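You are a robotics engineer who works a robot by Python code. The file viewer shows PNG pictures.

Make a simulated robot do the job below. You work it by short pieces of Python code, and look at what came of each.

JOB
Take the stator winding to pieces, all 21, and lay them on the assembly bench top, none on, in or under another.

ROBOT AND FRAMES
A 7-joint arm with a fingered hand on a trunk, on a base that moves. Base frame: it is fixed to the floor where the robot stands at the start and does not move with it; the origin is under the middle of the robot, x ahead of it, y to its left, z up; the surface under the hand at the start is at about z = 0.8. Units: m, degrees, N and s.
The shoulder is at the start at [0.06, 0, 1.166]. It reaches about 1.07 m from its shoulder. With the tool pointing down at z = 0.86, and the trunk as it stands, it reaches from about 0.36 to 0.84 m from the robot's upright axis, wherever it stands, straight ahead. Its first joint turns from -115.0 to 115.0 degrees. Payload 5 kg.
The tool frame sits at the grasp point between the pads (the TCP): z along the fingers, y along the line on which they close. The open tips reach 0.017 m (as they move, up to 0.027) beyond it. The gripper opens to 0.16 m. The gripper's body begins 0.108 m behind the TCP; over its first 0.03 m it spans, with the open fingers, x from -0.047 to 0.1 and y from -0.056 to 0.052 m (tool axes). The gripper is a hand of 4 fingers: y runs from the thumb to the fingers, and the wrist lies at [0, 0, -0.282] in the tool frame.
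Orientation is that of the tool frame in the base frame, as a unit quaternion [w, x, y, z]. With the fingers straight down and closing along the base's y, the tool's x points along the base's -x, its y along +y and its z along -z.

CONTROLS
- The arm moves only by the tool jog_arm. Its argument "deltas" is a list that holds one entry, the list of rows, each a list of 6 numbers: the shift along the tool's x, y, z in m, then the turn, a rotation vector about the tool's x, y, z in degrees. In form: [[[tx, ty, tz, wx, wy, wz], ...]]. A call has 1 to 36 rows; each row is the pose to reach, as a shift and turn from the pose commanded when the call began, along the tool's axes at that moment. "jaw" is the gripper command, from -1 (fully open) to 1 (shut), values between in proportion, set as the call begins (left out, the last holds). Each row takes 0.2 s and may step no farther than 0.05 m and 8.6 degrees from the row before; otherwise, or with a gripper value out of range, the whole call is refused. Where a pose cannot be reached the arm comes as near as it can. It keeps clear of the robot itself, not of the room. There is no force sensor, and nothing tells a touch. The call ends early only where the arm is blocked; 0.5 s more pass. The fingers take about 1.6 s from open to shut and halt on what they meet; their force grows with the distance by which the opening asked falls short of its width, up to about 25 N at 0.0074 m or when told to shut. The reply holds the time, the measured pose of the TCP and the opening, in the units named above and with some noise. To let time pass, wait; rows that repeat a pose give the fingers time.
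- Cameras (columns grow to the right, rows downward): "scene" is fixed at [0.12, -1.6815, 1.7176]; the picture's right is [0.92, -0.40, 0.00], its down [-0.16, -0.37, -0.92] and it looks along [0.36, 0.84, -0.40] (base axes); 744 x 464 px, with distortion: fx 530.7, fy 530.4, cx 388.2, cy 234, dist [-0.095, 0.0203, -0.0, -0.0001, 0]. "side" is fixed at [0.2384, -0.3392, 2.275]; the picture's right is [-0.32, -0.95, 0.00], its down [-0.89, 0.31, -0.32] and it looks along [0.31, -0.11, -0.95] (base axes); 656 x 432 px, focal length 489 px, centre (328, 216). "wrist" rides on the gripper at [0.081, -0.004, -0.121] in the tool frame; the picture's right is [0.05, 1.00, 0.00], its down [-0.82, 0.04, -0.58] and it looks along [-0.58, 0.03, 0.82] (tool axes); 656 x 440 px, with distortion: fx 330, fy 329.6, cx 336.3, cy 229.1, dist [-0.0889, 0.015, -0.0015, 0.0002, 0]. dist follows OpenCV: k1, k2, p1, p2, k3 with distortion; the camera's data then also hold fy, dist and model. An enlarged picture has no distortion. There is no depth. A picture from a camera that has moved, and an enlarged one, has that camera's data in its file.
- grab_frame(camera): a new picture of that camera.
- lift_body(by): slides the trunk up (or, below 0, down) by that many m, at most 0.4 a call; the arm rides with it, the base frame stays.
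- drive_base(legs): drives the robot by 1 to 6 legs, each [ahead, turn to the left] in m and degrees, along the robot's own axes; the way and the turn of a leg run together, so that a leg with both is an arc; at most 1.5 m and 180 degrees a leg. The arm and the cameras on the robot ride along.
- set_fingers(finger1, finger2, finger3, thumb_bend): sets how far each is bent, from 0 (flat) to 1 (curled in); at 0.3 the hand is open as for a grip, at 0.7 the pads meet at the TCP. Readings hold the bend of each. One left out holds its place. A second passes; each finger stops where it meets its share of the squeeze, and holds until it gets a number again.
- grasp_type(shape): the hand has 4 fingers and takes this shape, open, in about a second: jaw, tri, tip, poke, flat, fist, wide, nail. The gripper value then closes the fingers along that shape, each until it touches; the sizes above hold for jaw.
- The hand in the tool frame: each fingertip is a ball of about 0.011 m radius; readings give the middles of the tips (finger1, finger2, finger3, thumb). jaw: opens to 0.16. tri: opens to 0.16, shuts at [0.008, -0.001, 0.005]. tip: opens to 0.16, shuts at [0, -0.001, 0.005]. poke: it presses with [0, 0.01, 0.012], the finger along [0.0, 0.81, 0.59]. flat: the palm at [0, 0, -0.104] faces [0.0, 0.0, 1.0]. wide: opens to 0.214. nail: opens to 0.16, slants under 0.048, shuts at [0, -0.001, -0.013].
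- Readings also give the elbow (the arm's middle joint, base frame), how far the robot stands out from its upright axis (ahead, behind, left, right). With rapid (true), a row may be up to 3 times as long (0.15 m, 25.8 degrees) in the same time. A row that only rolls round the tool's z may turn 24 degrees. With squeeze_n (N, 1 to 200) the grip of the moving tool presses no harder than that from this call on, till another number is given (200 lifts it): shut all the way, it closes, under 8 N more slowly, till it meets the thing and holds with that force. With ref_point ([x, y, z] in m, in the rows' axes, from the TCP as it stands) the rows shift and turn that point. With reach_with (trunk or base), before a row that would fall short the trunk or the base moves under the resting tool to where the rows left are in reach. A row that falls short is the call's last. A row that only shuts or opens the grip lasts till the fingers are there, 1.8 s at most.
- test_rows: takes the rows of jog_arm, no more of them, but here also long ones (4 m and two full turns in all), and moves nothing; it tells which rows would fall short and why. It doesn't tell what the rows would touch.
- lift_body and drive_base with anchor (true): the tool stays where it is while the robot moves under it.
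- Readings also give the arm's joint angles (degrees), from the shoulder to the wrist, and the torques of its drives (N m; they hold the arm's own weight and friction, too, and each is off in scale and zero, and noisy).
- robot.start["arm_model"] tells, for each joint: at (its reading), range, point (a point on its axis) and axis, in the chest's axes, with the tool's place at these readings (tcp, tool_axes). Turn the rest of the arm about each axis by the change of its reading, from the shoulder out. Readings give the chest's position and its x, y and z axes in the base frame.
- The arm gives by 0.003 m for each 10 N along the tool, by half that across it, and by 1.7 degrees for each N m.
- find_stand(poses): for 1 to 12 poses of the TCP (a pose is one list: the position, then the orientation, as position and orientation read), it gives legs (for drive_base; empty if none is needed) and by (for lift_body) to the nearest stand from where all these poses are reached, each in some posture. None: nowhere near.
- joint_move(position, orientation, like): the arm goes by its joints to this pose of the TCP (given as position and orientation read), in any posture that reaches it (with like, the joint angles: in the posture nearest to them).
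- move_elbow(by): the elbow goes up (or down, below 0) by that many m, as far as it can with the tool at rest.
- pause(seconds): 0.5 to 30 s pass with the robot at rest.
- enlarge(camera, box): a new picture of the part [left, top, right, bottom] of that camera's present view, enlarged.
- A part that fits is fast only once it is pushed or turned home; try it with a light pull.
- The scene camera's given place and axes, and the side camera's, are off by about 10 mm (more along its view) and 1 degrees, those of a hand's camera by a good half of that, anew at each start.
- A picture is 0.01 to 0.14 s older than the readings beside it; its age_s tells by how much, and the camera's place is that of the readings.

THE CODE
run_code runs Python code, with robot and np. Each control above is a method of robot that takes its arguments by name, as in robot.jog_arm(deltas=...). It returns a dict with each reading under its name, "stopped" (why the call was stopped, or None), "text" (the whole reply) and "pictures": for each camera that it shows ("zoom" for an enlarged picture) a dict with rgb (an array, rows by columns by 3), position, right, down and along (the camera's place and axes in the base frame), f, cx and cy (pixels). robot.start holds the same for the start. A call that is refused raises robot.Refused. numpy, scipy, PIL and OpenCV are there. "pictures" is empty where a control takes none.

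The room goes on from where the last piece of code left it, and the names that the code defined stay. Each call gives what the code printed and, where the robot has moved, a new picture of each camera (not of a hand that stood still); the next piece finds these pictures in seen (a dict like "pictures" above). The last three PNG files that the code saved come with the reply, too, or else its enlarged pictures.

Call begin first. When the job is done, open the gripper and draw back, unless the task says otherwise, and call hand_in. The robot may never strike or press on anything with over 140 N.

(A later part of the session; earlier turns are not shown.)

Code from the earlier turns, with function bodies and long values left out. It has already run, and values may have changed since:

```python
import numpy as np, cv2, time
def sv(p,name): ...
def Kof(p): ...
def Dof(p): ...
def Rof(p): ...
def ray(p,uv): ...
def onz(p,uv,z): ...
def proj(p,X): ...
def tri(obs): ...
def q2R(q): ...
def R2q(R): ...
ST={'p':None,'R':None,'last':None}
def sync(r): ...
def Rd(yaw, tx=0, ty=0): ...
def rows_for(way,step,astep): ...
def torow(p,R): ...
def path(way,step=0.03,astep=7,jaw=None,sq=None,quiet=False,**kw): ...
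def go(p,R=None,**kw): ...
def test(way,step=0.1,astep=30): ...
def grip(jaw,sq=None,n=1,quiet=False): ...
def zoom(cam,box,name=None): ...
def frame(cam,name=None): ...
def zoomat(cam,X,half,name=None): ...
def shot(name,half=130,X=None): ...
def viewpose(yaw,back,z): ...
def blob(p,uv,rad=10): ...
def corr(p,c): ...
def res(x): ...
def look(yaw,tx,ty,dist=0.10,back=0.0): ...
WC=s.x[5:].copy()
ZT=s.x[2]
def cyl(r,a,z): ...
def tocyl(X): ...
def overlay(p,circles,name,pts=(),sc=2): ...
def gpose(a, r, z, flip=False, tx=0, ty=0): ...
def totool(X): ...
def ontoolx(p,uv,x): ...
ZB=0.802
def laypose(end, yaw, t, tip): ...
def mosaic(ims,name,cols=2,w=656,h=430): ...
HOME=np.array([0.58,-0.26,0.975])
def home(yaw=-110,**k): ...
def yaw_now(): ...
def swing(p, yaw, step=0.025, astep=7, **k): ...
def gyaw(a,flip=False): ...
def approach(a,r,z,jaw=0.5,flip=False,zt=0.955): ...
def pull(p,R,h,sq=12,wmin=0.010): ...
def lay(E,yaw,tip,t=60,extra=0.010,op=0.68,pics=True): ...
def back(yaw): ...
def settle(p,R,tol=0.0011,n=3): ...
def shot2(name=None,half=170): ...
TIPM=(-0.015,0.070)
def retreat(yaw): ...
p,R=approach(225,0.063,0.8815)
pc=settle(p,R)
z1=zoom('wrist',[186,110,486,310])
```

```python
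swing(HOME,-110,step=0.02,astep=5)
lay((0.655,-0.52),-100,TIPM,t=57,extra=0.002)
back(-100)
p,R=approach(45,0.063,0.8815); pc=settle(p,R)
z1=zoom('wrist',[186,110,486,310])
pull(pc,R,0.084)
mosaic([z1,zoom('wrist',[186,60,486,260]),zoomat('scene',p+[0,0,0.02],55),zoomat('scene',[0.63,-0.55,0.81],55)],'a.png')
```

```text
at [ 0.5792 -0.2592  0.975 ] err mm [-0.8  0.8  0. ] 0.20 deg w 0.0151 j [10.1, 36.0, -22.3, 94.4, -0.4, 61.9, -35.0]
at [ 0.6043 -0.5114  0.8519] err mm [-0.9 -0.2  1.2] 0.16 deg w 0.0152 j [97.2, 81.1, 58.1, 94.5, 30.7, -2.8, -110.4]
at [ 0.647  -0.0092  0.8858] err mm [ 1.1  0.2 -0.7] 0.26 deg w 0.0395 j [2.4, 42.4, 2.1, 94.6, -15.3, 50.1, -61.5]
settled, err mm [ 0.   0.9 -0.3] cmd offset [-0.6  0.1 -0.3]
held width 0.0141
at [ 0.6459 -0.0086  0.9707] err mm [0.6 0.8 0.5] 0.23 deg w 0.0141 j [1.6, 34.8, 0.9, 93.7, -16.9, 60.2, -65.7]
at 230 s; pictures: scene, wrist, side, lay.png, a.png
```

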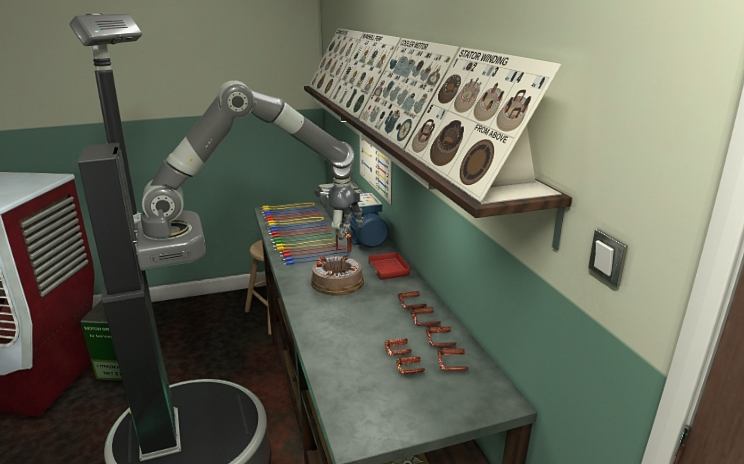

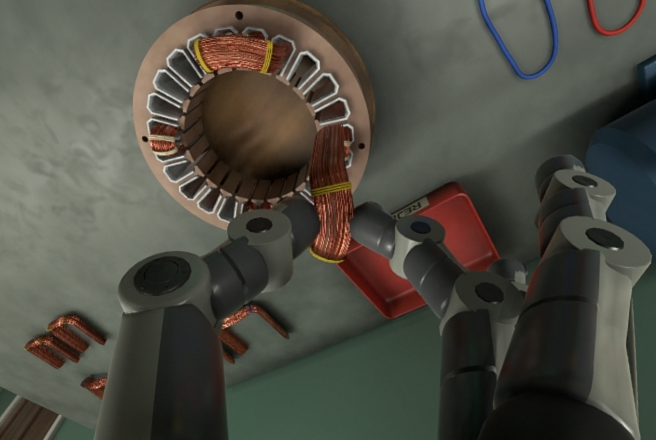

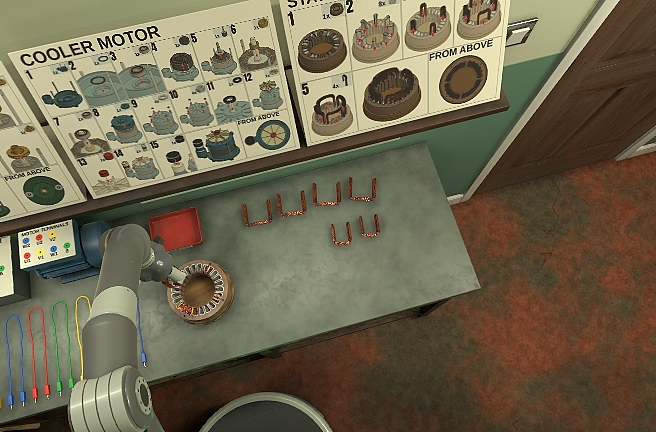

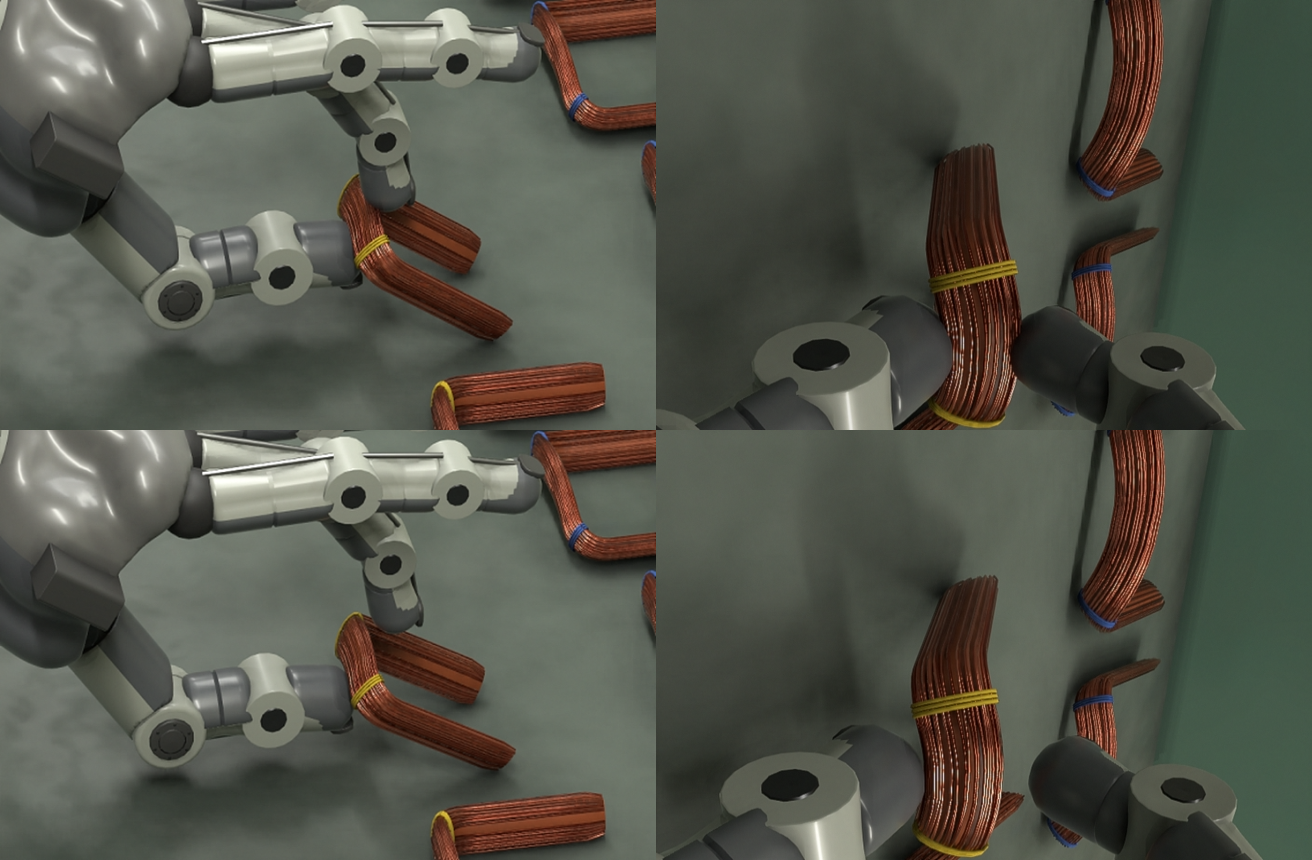

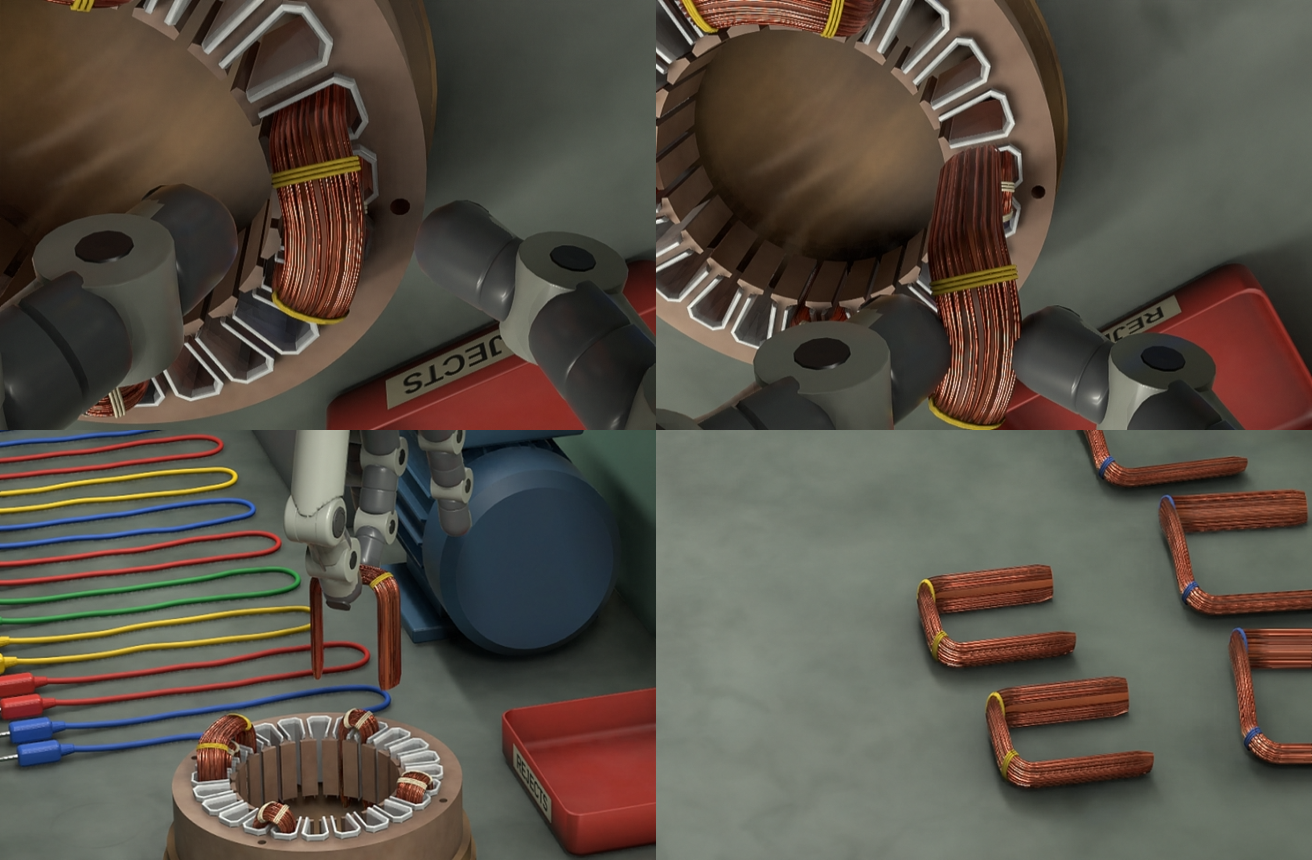

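```python
swing(HOME,-110,step=0.02,astep=5)
lay((0.665,-0.43),-100,TIPM,t=57,extra=0.002)
print(ST['last']['elbow'])
back(-100)
p,R=approach(135,0.063,0.8815); pc=settle(p,R)
z1=zoom('wrist',[186,110,486,310])
pull(pc,R,0.084)
mosaic([z1,zoom('wrist',[186,60,486,260]),zoomat('scene',p+[0,0,0.02],55),zoomat('scene',[0.63,-0.5,0.81],55)],'a.png')
```

```text
at [ 0.5791 -0.261   0.9763] err mm [-0.9 -1.   1.3] 0.26 deg w 0.0141 j [14.5, 34.9, -16.5, 94.4, -4.5, 61.5, -32.0]
at [ 0.6151 -0.4203  0.8505] err mm [-0.1  0.9 -0.2] 0.25 deg w 0.0144 j [97.0, 80.9, 59.1, 107.3, 12.4, -17.0, -84.3]
[0.0451, -0.3872, 1.2158]
at [ 0.555  -0.0154  0.8875] err mm [-0.6  0.7  1. ] 0.33 deg w 0.0394 j [19.3, 35.0, 21.0, 113.3, -31.6, 40.9, -134.3]
settled, err mm [-0.7 -1.4  0.1] cmd offset [-0.3 -1.7 -0.6]
held width 0.0142
at [ 0.5544 -0.0181  0.9726] err mm [-0.9 -0.3  2.7] 0.37 deg w 0.0142 j [23.1, 26.0, 25.2, 112.1, -29.3, 52.4, -142.3]
at 260 s; pictures: scene, wrist, side, lay.png, a.png
```

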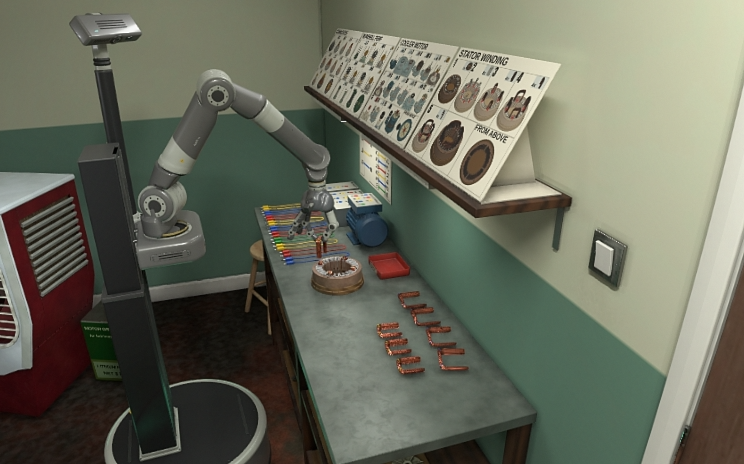

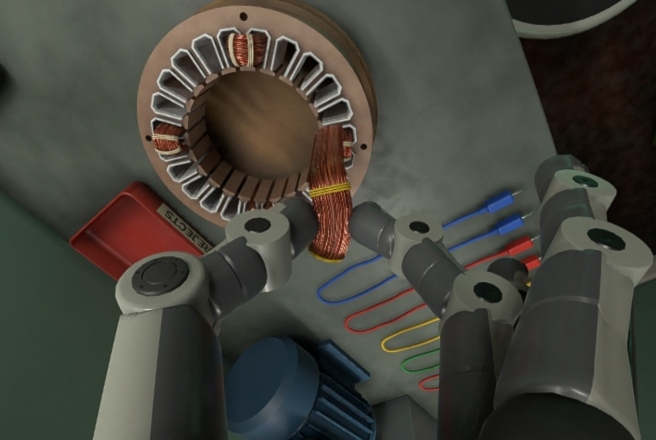

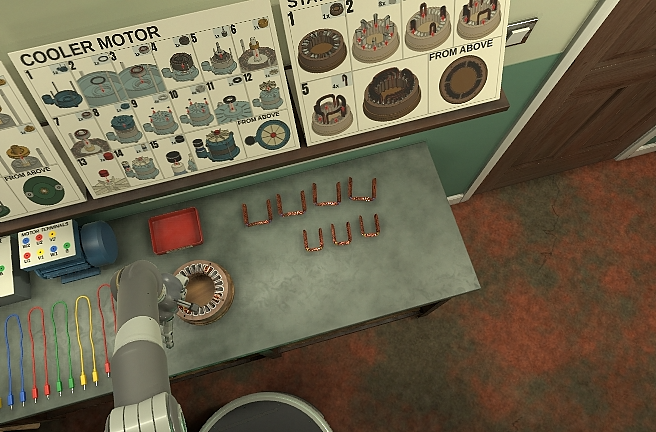

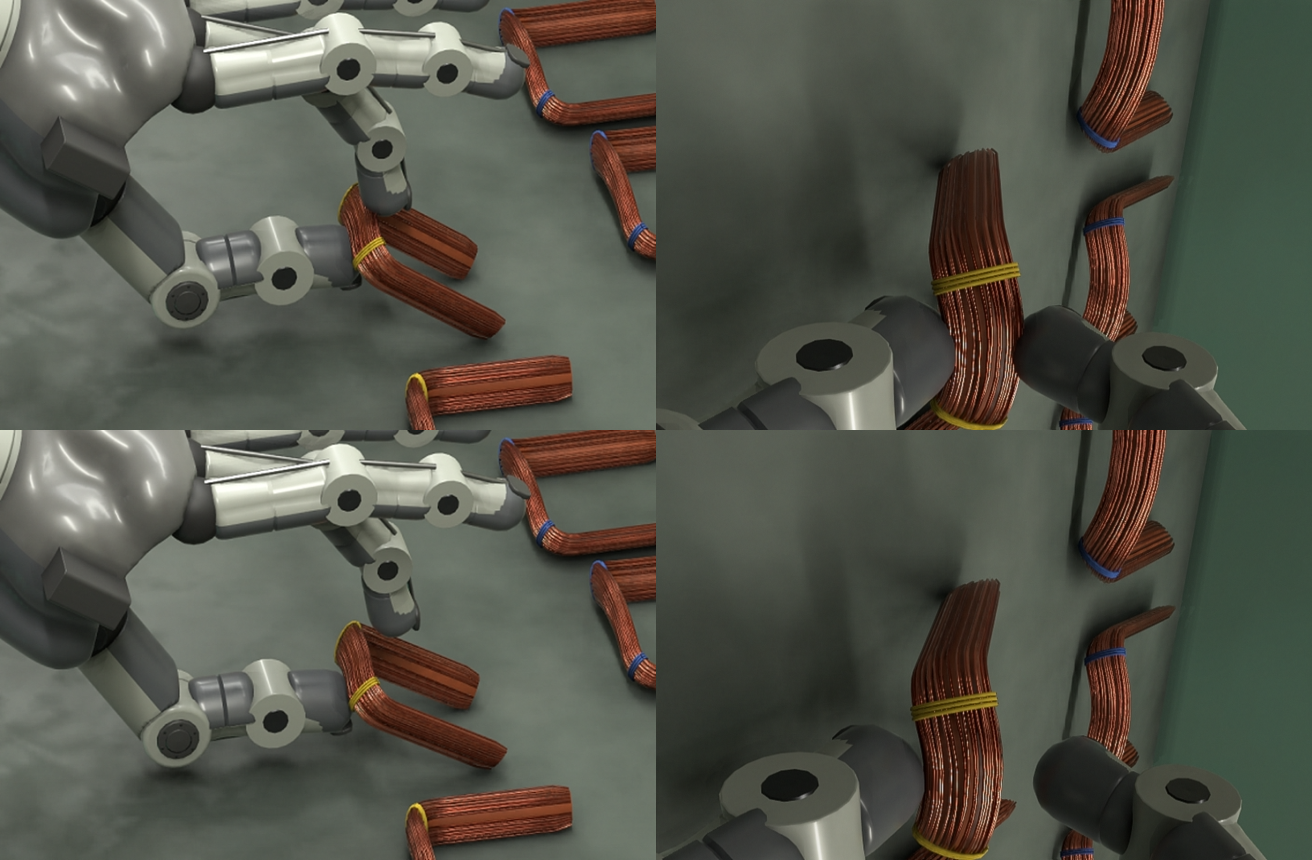

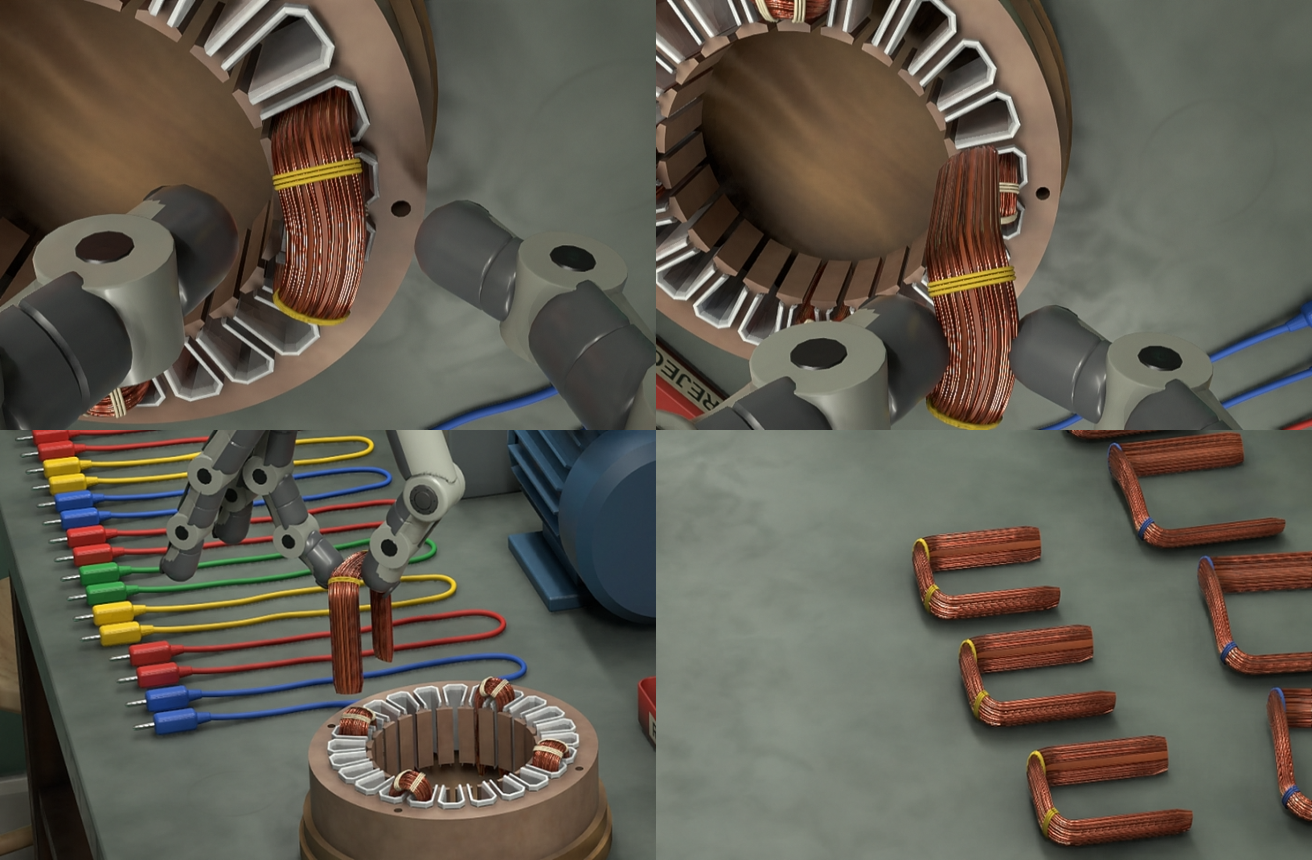

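```python
swing(HOME,-110,step=0.015,astep=6)
lay((0.675,-0.34),-100,TIPM,t=57,extra=0.002)
print(ST['last']['elbow'])
back(-100)
swing([0.604,-0.05,0.95],-41,jaw=-0.2)
X=cyl(0.063,135,0.87)
def lookat(X,yaw,tx,ty,d):
    # the wrist camera's axis points at X from distance d
    R=Rd(yaw,tx,ty); al=np.array([-0.576,0.03,0.817]); return X-R@(np.array([0.081,-0.004,-0.121])+al*d),R
pp,RR=lookat(X,-41,0,20,0.19); print(pp); go(pp,RR); A_=corr(zoomat('wrist',X,80,'a.png'),WC)
pp,RR=lookat(X,-41,0,-25,0.21); print(pp); go(pp,RR); B_=corr(zoomat('wrist',X,80,'b.png'),WC)
```

```text
at [ 0.5796 -0.2603  0.9732] err mm [-0.4 -0.3 -1.8] 0.16 deg w 0.0142 j [17.4, 34.4, -12.3, 94.9, -7.3, 60.3, -29.3]
at [ 0.6252 -0.3308  0.8512] err mm [-0.   0.4  0.5] 0.27 deg w 0.0147 j [87.9, 72.8, 52.5, 117.8, 2.8, -32.8, -56.0]
[0.107, -0.3758, 1.2605]
at [ 0.6027 -0.0488  0.9515] err mm [-1.3  1.2  1.5] 0.26 deg w 0.0941 j [9.5, 31.6, 5.7, 102.9, -18.5, 53.2, -64.6]
[ 0.5439 -0.0082  0.9119]
at [ 0.5417 -0.0069  0.9127] err mm [-2.2  1.3  0.8] 0.34 deg w 0.0941 j [15.9, 39.0, 11.2, 100.6, -13.5, 67.4, -77.2]
[0.5114 0.0193 0.8989]
at [0.5105 0.0213 0.8996] err mm [-0.9  2.   0.7] 0.56 deg w 0.0941 j [-41.9, 27.3, -28.8, 134.6, -51.7, 12.6, 12.6]
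at 284 s; pictures: scene, wrist, side, lay.png, a.png, b.png
```

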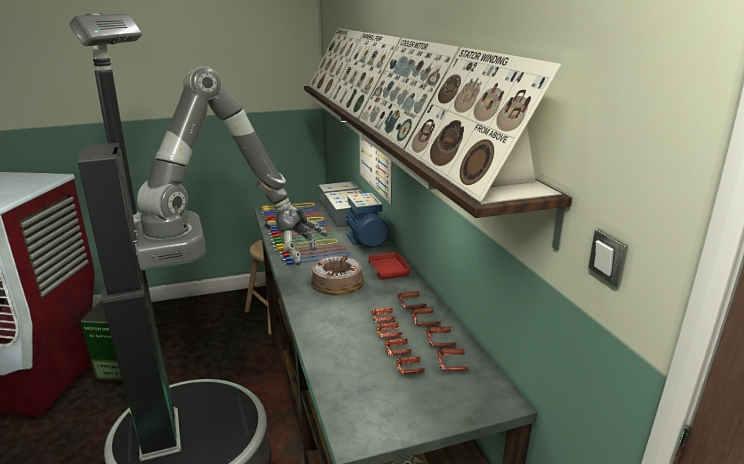

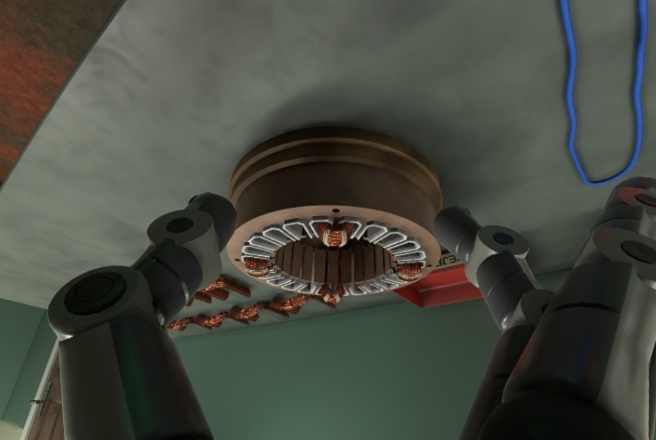

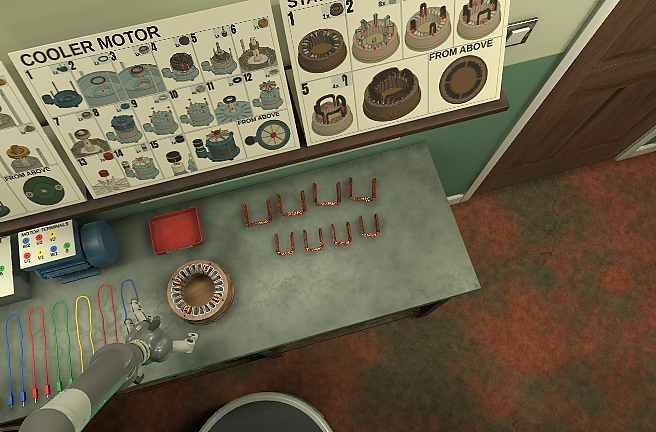

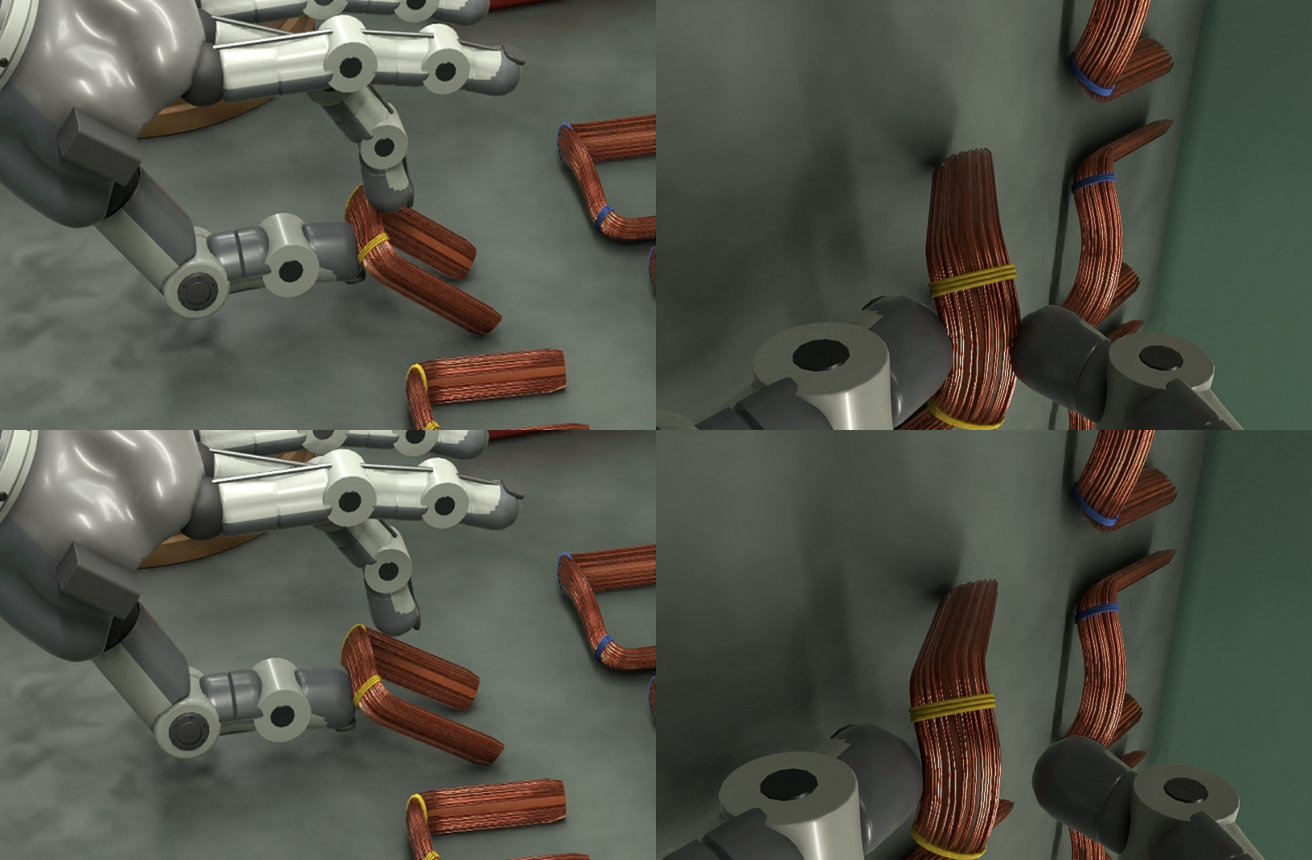

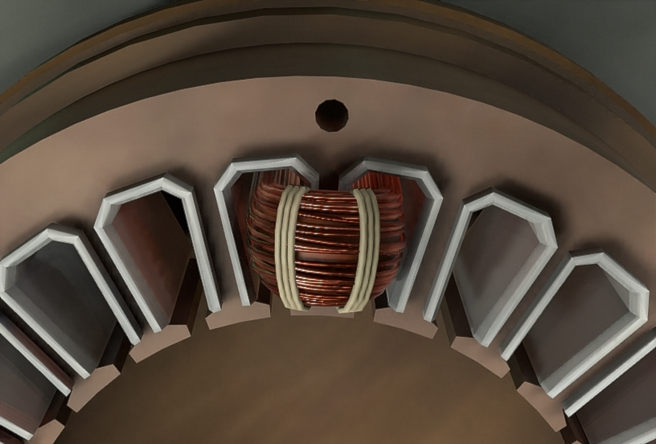

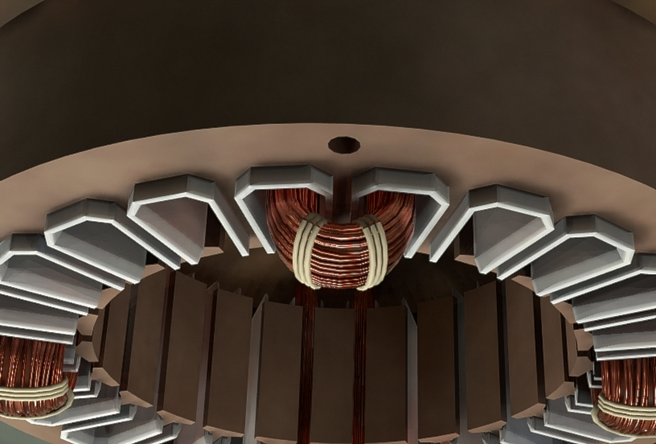

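```python
for n,u1,u2 in [('hole',(332,115),(344,145)),('inL',(246,304),(271,252)),('chL',(216,188),(236,195)),('inR',(401,310),(409,257)),('chR',(440,197),(448,200)),('cL',(233,166),(250,183)),('cR',(425,173),(435,188)),
               ('in2L',(217,311),(246,256)),('in2L2',(158,331),(178,269)),('in2R',(428,320),(433,261)),('in2R2',(486,344),(485,272)),('tieoutL',(298,186),(316,214)),('tieinL',(297,311),(308,289)),('tieoutR',(364,189),(368,217)),('tieinR',(347,312),(371,290))]:
    X,e=tri([(A_,u1),(B_,u2)]); print(n,tocyl(X),e)
overlay(B_,[(0.088,ZT,'cyan'),(0.05,ZT,'lime'),(0.0535,ZT+0.004,'yellow'),(0.077,ZT+0.004,'magenta')],'b.png')
overlay(A_,[(0.088,ZT,'cyan'),(0.05,ZT,'lime'),(0.0535,ZT+0.004,'yellow'),(0.077,ZT+0.004,'magenta')],'a.png')
```

```text
hole [  0.0809 134.8973   0.8627] [4.8, 4.8]
inL [  0.0522 148.2368   0.8661] [5.3, 4.9]
chL [  0.0714 148.9308   0.8657] [5.0, 4.9]
inR [  0.0524 121.3426   0.8662] [4.6, 4.2]
chR [  0.0715 120.8619   0.8652] [5.3, 5.1]
cL [  0.0743 146.4372   0.8654] [4.7, 4.6]
cR [  0.0745 123.4294   0.8652] [5.7, 5.5]
in2L [  0.0522 153.33     0.8664] [5.6, 5.2]
in2L2 [  0.0536 165.2245   0.8677] [4.0, 3.4]
in2R [  0.0521 116.2715   0.866 ] [4.5, 4.1]
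in2R2 [  0.0527 105.0802   0.8659] [4.8, 4.4]
tieoutL [  0.0714 138.4451   0.8698] [7.1, 6.8]
tieinL [  0.053  139.9017   0.8741] [1.3, 1.3]
tieoutR [  0.0714 131.0935   0.8701] [1.8, 1.8]
tieinR [  0.0531 129.9871   0.8739] [11.9, 10.6]
at 284 s; pictures: b.png, a.png
```

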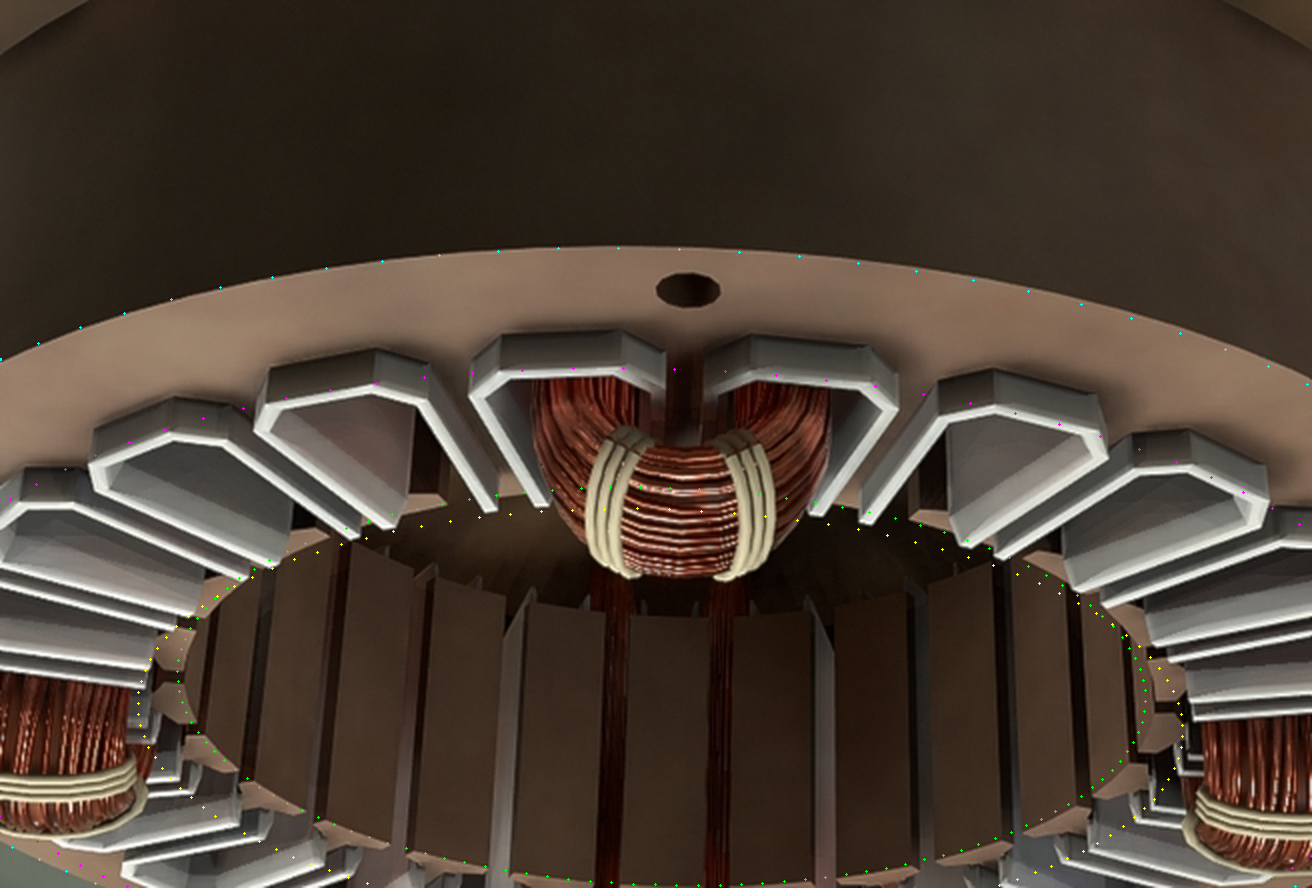

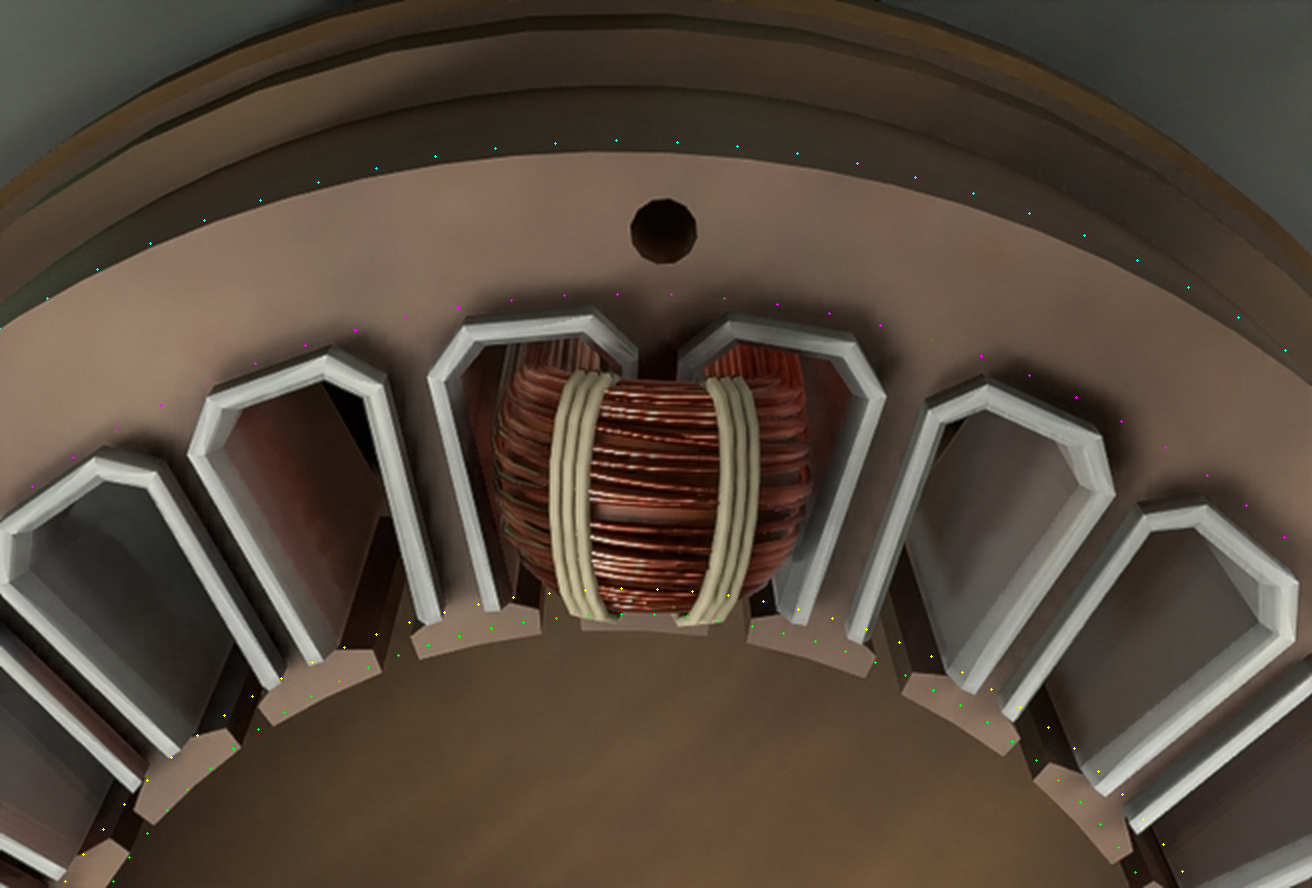

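```python
go([0.53,0.0,0.95],Rd(-41),astep=5)
def approach(a,r,z,jaw=0.5,flip=False,zt=0.945,tx=0,sq=15):
    p,R=gpose(a,r,z,flip,tx)
    swing([p[0],p[1],zt],gyaw(a,flip),jaw=jaw,sq=sq,quiet=True)
    path([(p+[0,0,0.02],R,0.015),(p+[0,0,0.004],R,0.005),(p+[0,0,0.004],R)],quiet=True)
    pc=settle(p+[0,0,0.004],R)
    go(pc-[0,0,0.004],R,step=0.002)
    return p,R
p,R=approach(135,0.063,0.8752,jaw=0.6,tx=-5); pc=settle(p,R); print(ST['last']['fingertips'])
mosaic([zoom('wrist',[236,150,436,284]),zoomat('scene',p,30)],'a.png')
```

```text
at [0.5288 0.0014 0.9484] err mm [-1.2  1.4 -1.6] 0.22 deg w 0.0941 j [6.0, 23.5, 6.9, 117.5, -16.3, 45.5, -57.3]
settled, err mm [-0.7 -0.4 -0.7] cmd offset [0. 0. 0.]
at [ 0.5559 -0.0164  0.8792] err mm [-0.  -0.  -1.1] 0.13 deg w 0.0319 j [23.7, 38.9, 24.8, 109.2, -31.5, 46.9, -139.5]
settled, err mm [-0.  -0.  -1.1] cmd offset [0. 0. 0.]
[[0.0302, 0.1247, -0.0152], [-0.0002, 0.0259, 0.0064], [-0.0299, 0.1253, -0.0144], [0.0002, -0.0288, 0.0035]]
at 292 s; pictures: scene, wrist, side, a.png
```

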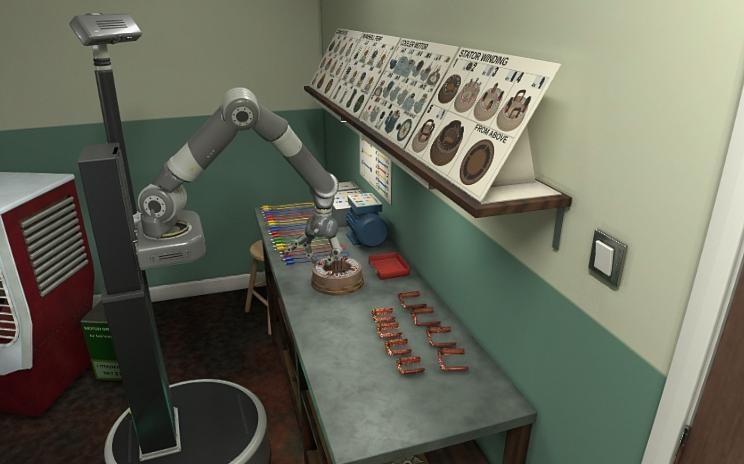

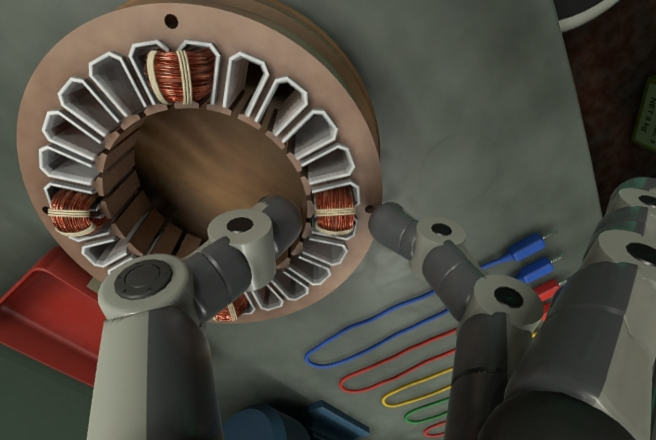

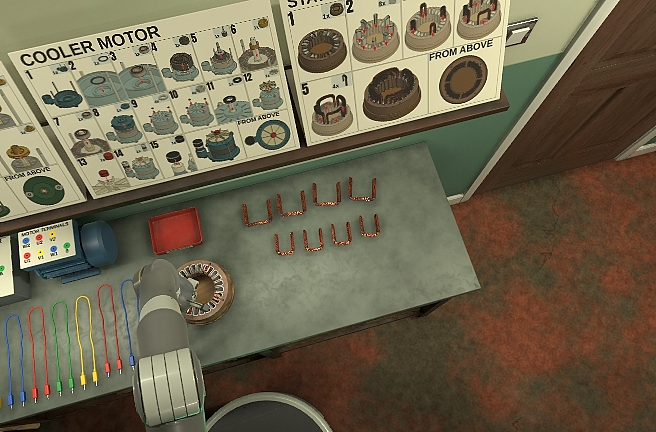

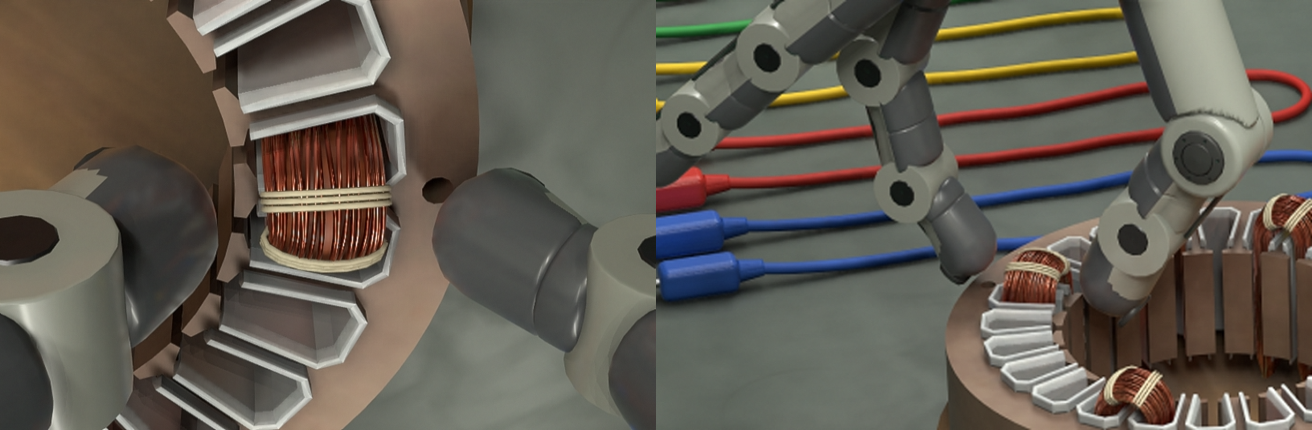

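```python
grip(1,sq=9)
ims=[zoom('wrist',[236,150,436,284]),zoomat('scene',p,30)]
r=go(pc+[0,0,0.012],R,step=0.003); print(r['fingertips'])
ims+=[zoom('wrist',[236,150,436,284]),zoomat('scene',p,30)]
mosaic(ims,'a.png')
```

```text
grip w 0.0153 bend [0.14, 0.67, 0.14, 0.66] tips [[0.0298, 0.1102, -0.004], [-0.0002, 0.0165, 0.0064], [-0.0296, 0.1107, -0.0036], [0.0, -0.0189, 0.0035]] pos [0.5559, -0.0164, 0.8791] None
at [ 0.5556 -0.0149  0.8925] err mm [-0.3  1.5  0.2] 0.13 deg w 0.0153 j [24.2, 37.4, 25.5, 109.4, -31.2, 48.3, -140.3]
[[0.0297, 0.0933, 0.0052], [-0.0002, 0.0165, 0.0064], [-0.0305, 0.0941, 0.0039], [0.0, -0.0189, 0.0035]]
at 295 s; pictures: scene, wrist, side, a.png
```

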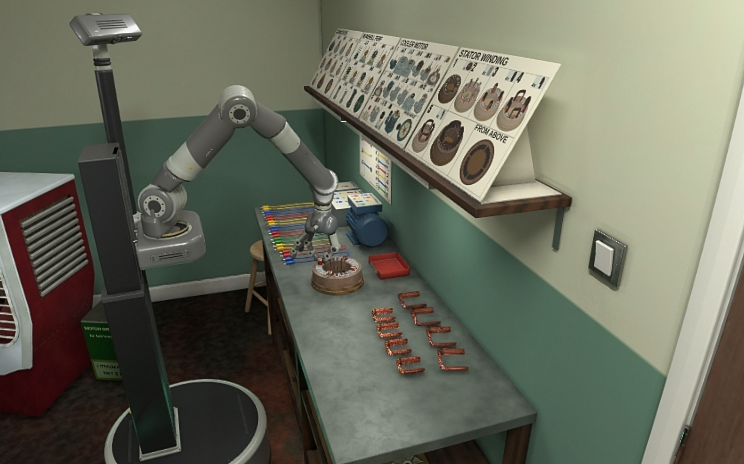

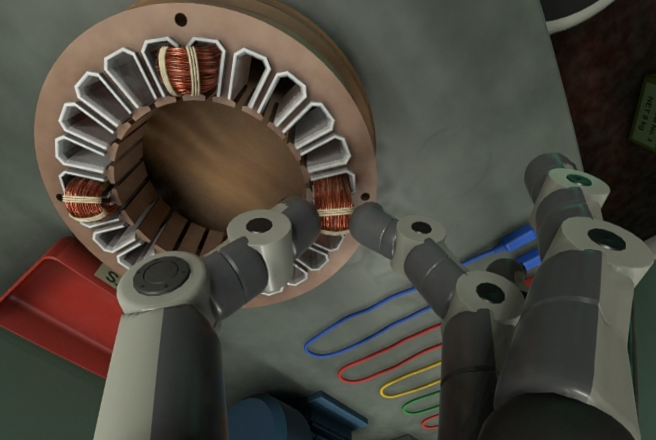

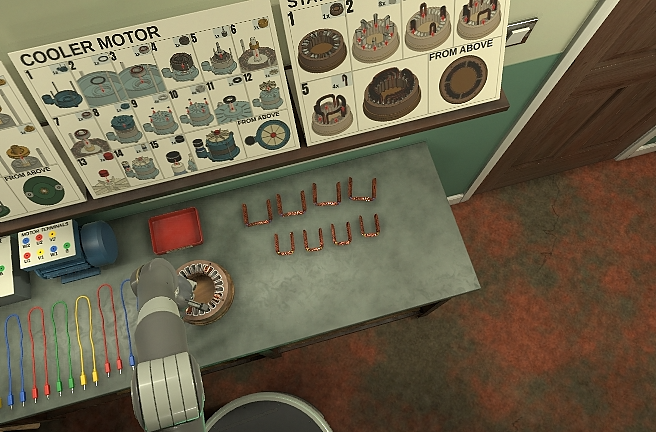

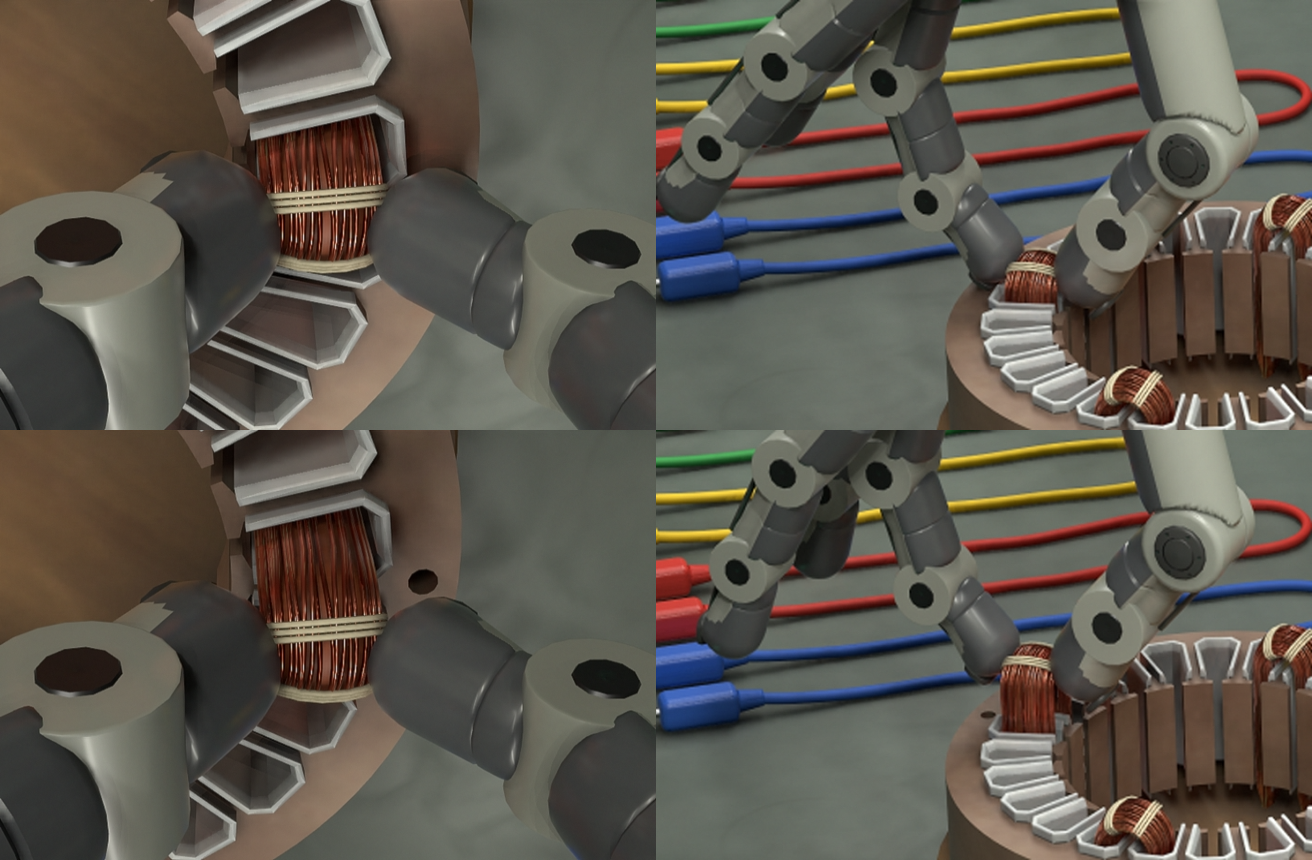

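```python
path([(pc+[0,0,0.055],R,0.006),(pc+[0,0,0.078],R,0.01)])
mosaic([zoom('wrist',[186,60,486,260]),zoomat('scene',p+[0,0,0.02],55)],'a.png')
```

```text
at [ 0.5542 -0.0153  0.9578] err mm [-1.7  1.1 -0.5] 0.08 deg w 0.0153 j [26.7, 30.5, 28.5, 108.8, -29.7, 56.8, -145.4]
at 297 s; pictures: scene, wrist, side, a.png
```

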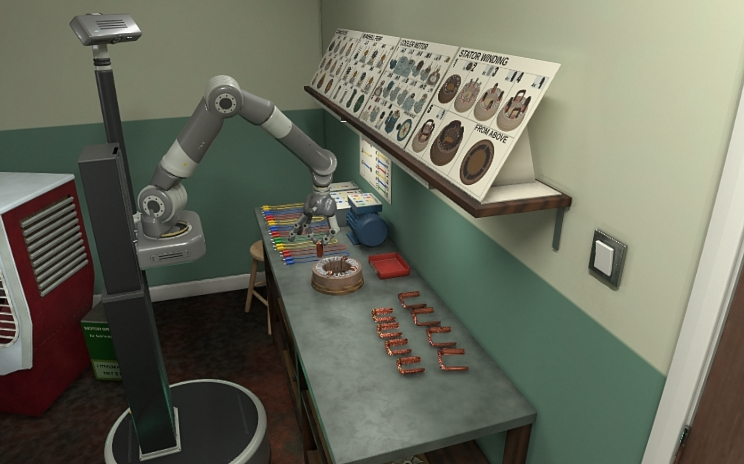

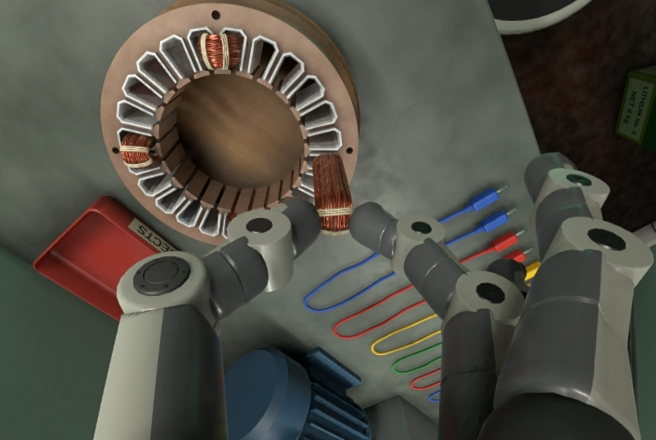

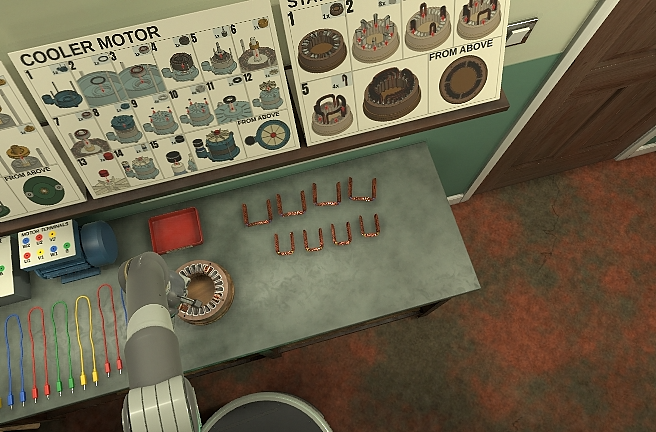

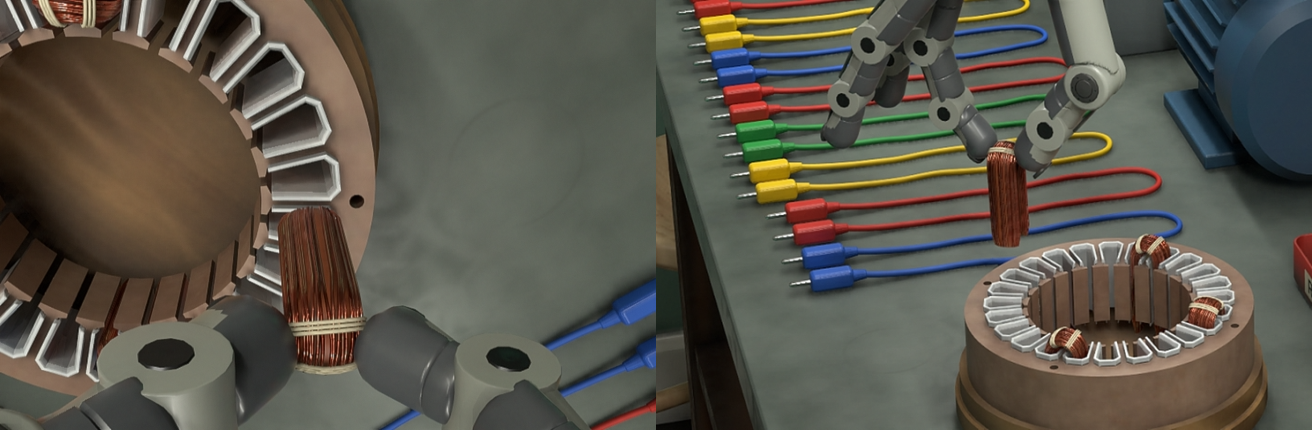

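```python
TIPS=(-0.0165,0.0622)
HOME=np.array([0.54,-0.26,0.955])
def lay(E,yaw,tip,t=60,extra=0.002,op=0.68,zmid=0.915):
    E=np.array([E[0],E[1],ZB]); 
    p1,R1=laypose(E+[0,0,0.02],yaw,t,tip)
    mid=ST['p']*0.3+p1*0.7; mid[2]=zmid
    path([(mid,Rd(yaw,-18)),(p1,R1)],step=0.02,astep=4,quiet=True)
    path([(*laypose(E+[0,0,0.005],yaw,t,tip),0.006),(*laypose(E-[0,0,extra],yaw,t,tip),0.003)])
    ims=[zoomat('scene',ST['p']+[0,0,-0.01],45),zoom('wrist',[186,100,486,300])]
    grip(op,quiet=True)
    ims+=[zoomat('scene',ST['p']+[0,0,-0.01],45),zoom('wrist',[186,100,486,300])]
    mosaic(ims,'lay.png')
swing(HOME,-110,step=0.015,astep=6)
pp,RR=laypose([0.525,-0.66,ZB],-105,57,TIPS)
r=test([(np.array([0.49,-0.53,0.915]),Rd(-105,-18)),(pp,RR)])
if 'every row' in r['text']: lay((0.525,-0.66),-105,TIPS,t=57,extra=0.001)
```

```text
at [ 0.5394 -0.2609  0.9542] err mm [-0.6 -0.9 -0.8] 0.26 deg w 0.0153 j [20.0, 31.7, -10.7, 102.6, -6.5, 54.3, -29.2]
every row is in reach
fingertips at the last pose, as now bent (base frame): [[0.544, -0.634, 0.926], [0.497, -0.652, 0.861], [0.528, -0.692, 0.926], [0.475, -0.647, 0.832]]
at [ 0.4834 -0.6494  0.8484] err mm [ 0.1 -0.6 -0.3] 0.31 deg w 0.0001 j [103.2, 78.2, 49.9, 81.9, 25.5, 17.2, -112.8]
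at 311 s; pictures: scene, wrist, side, lay.png
```

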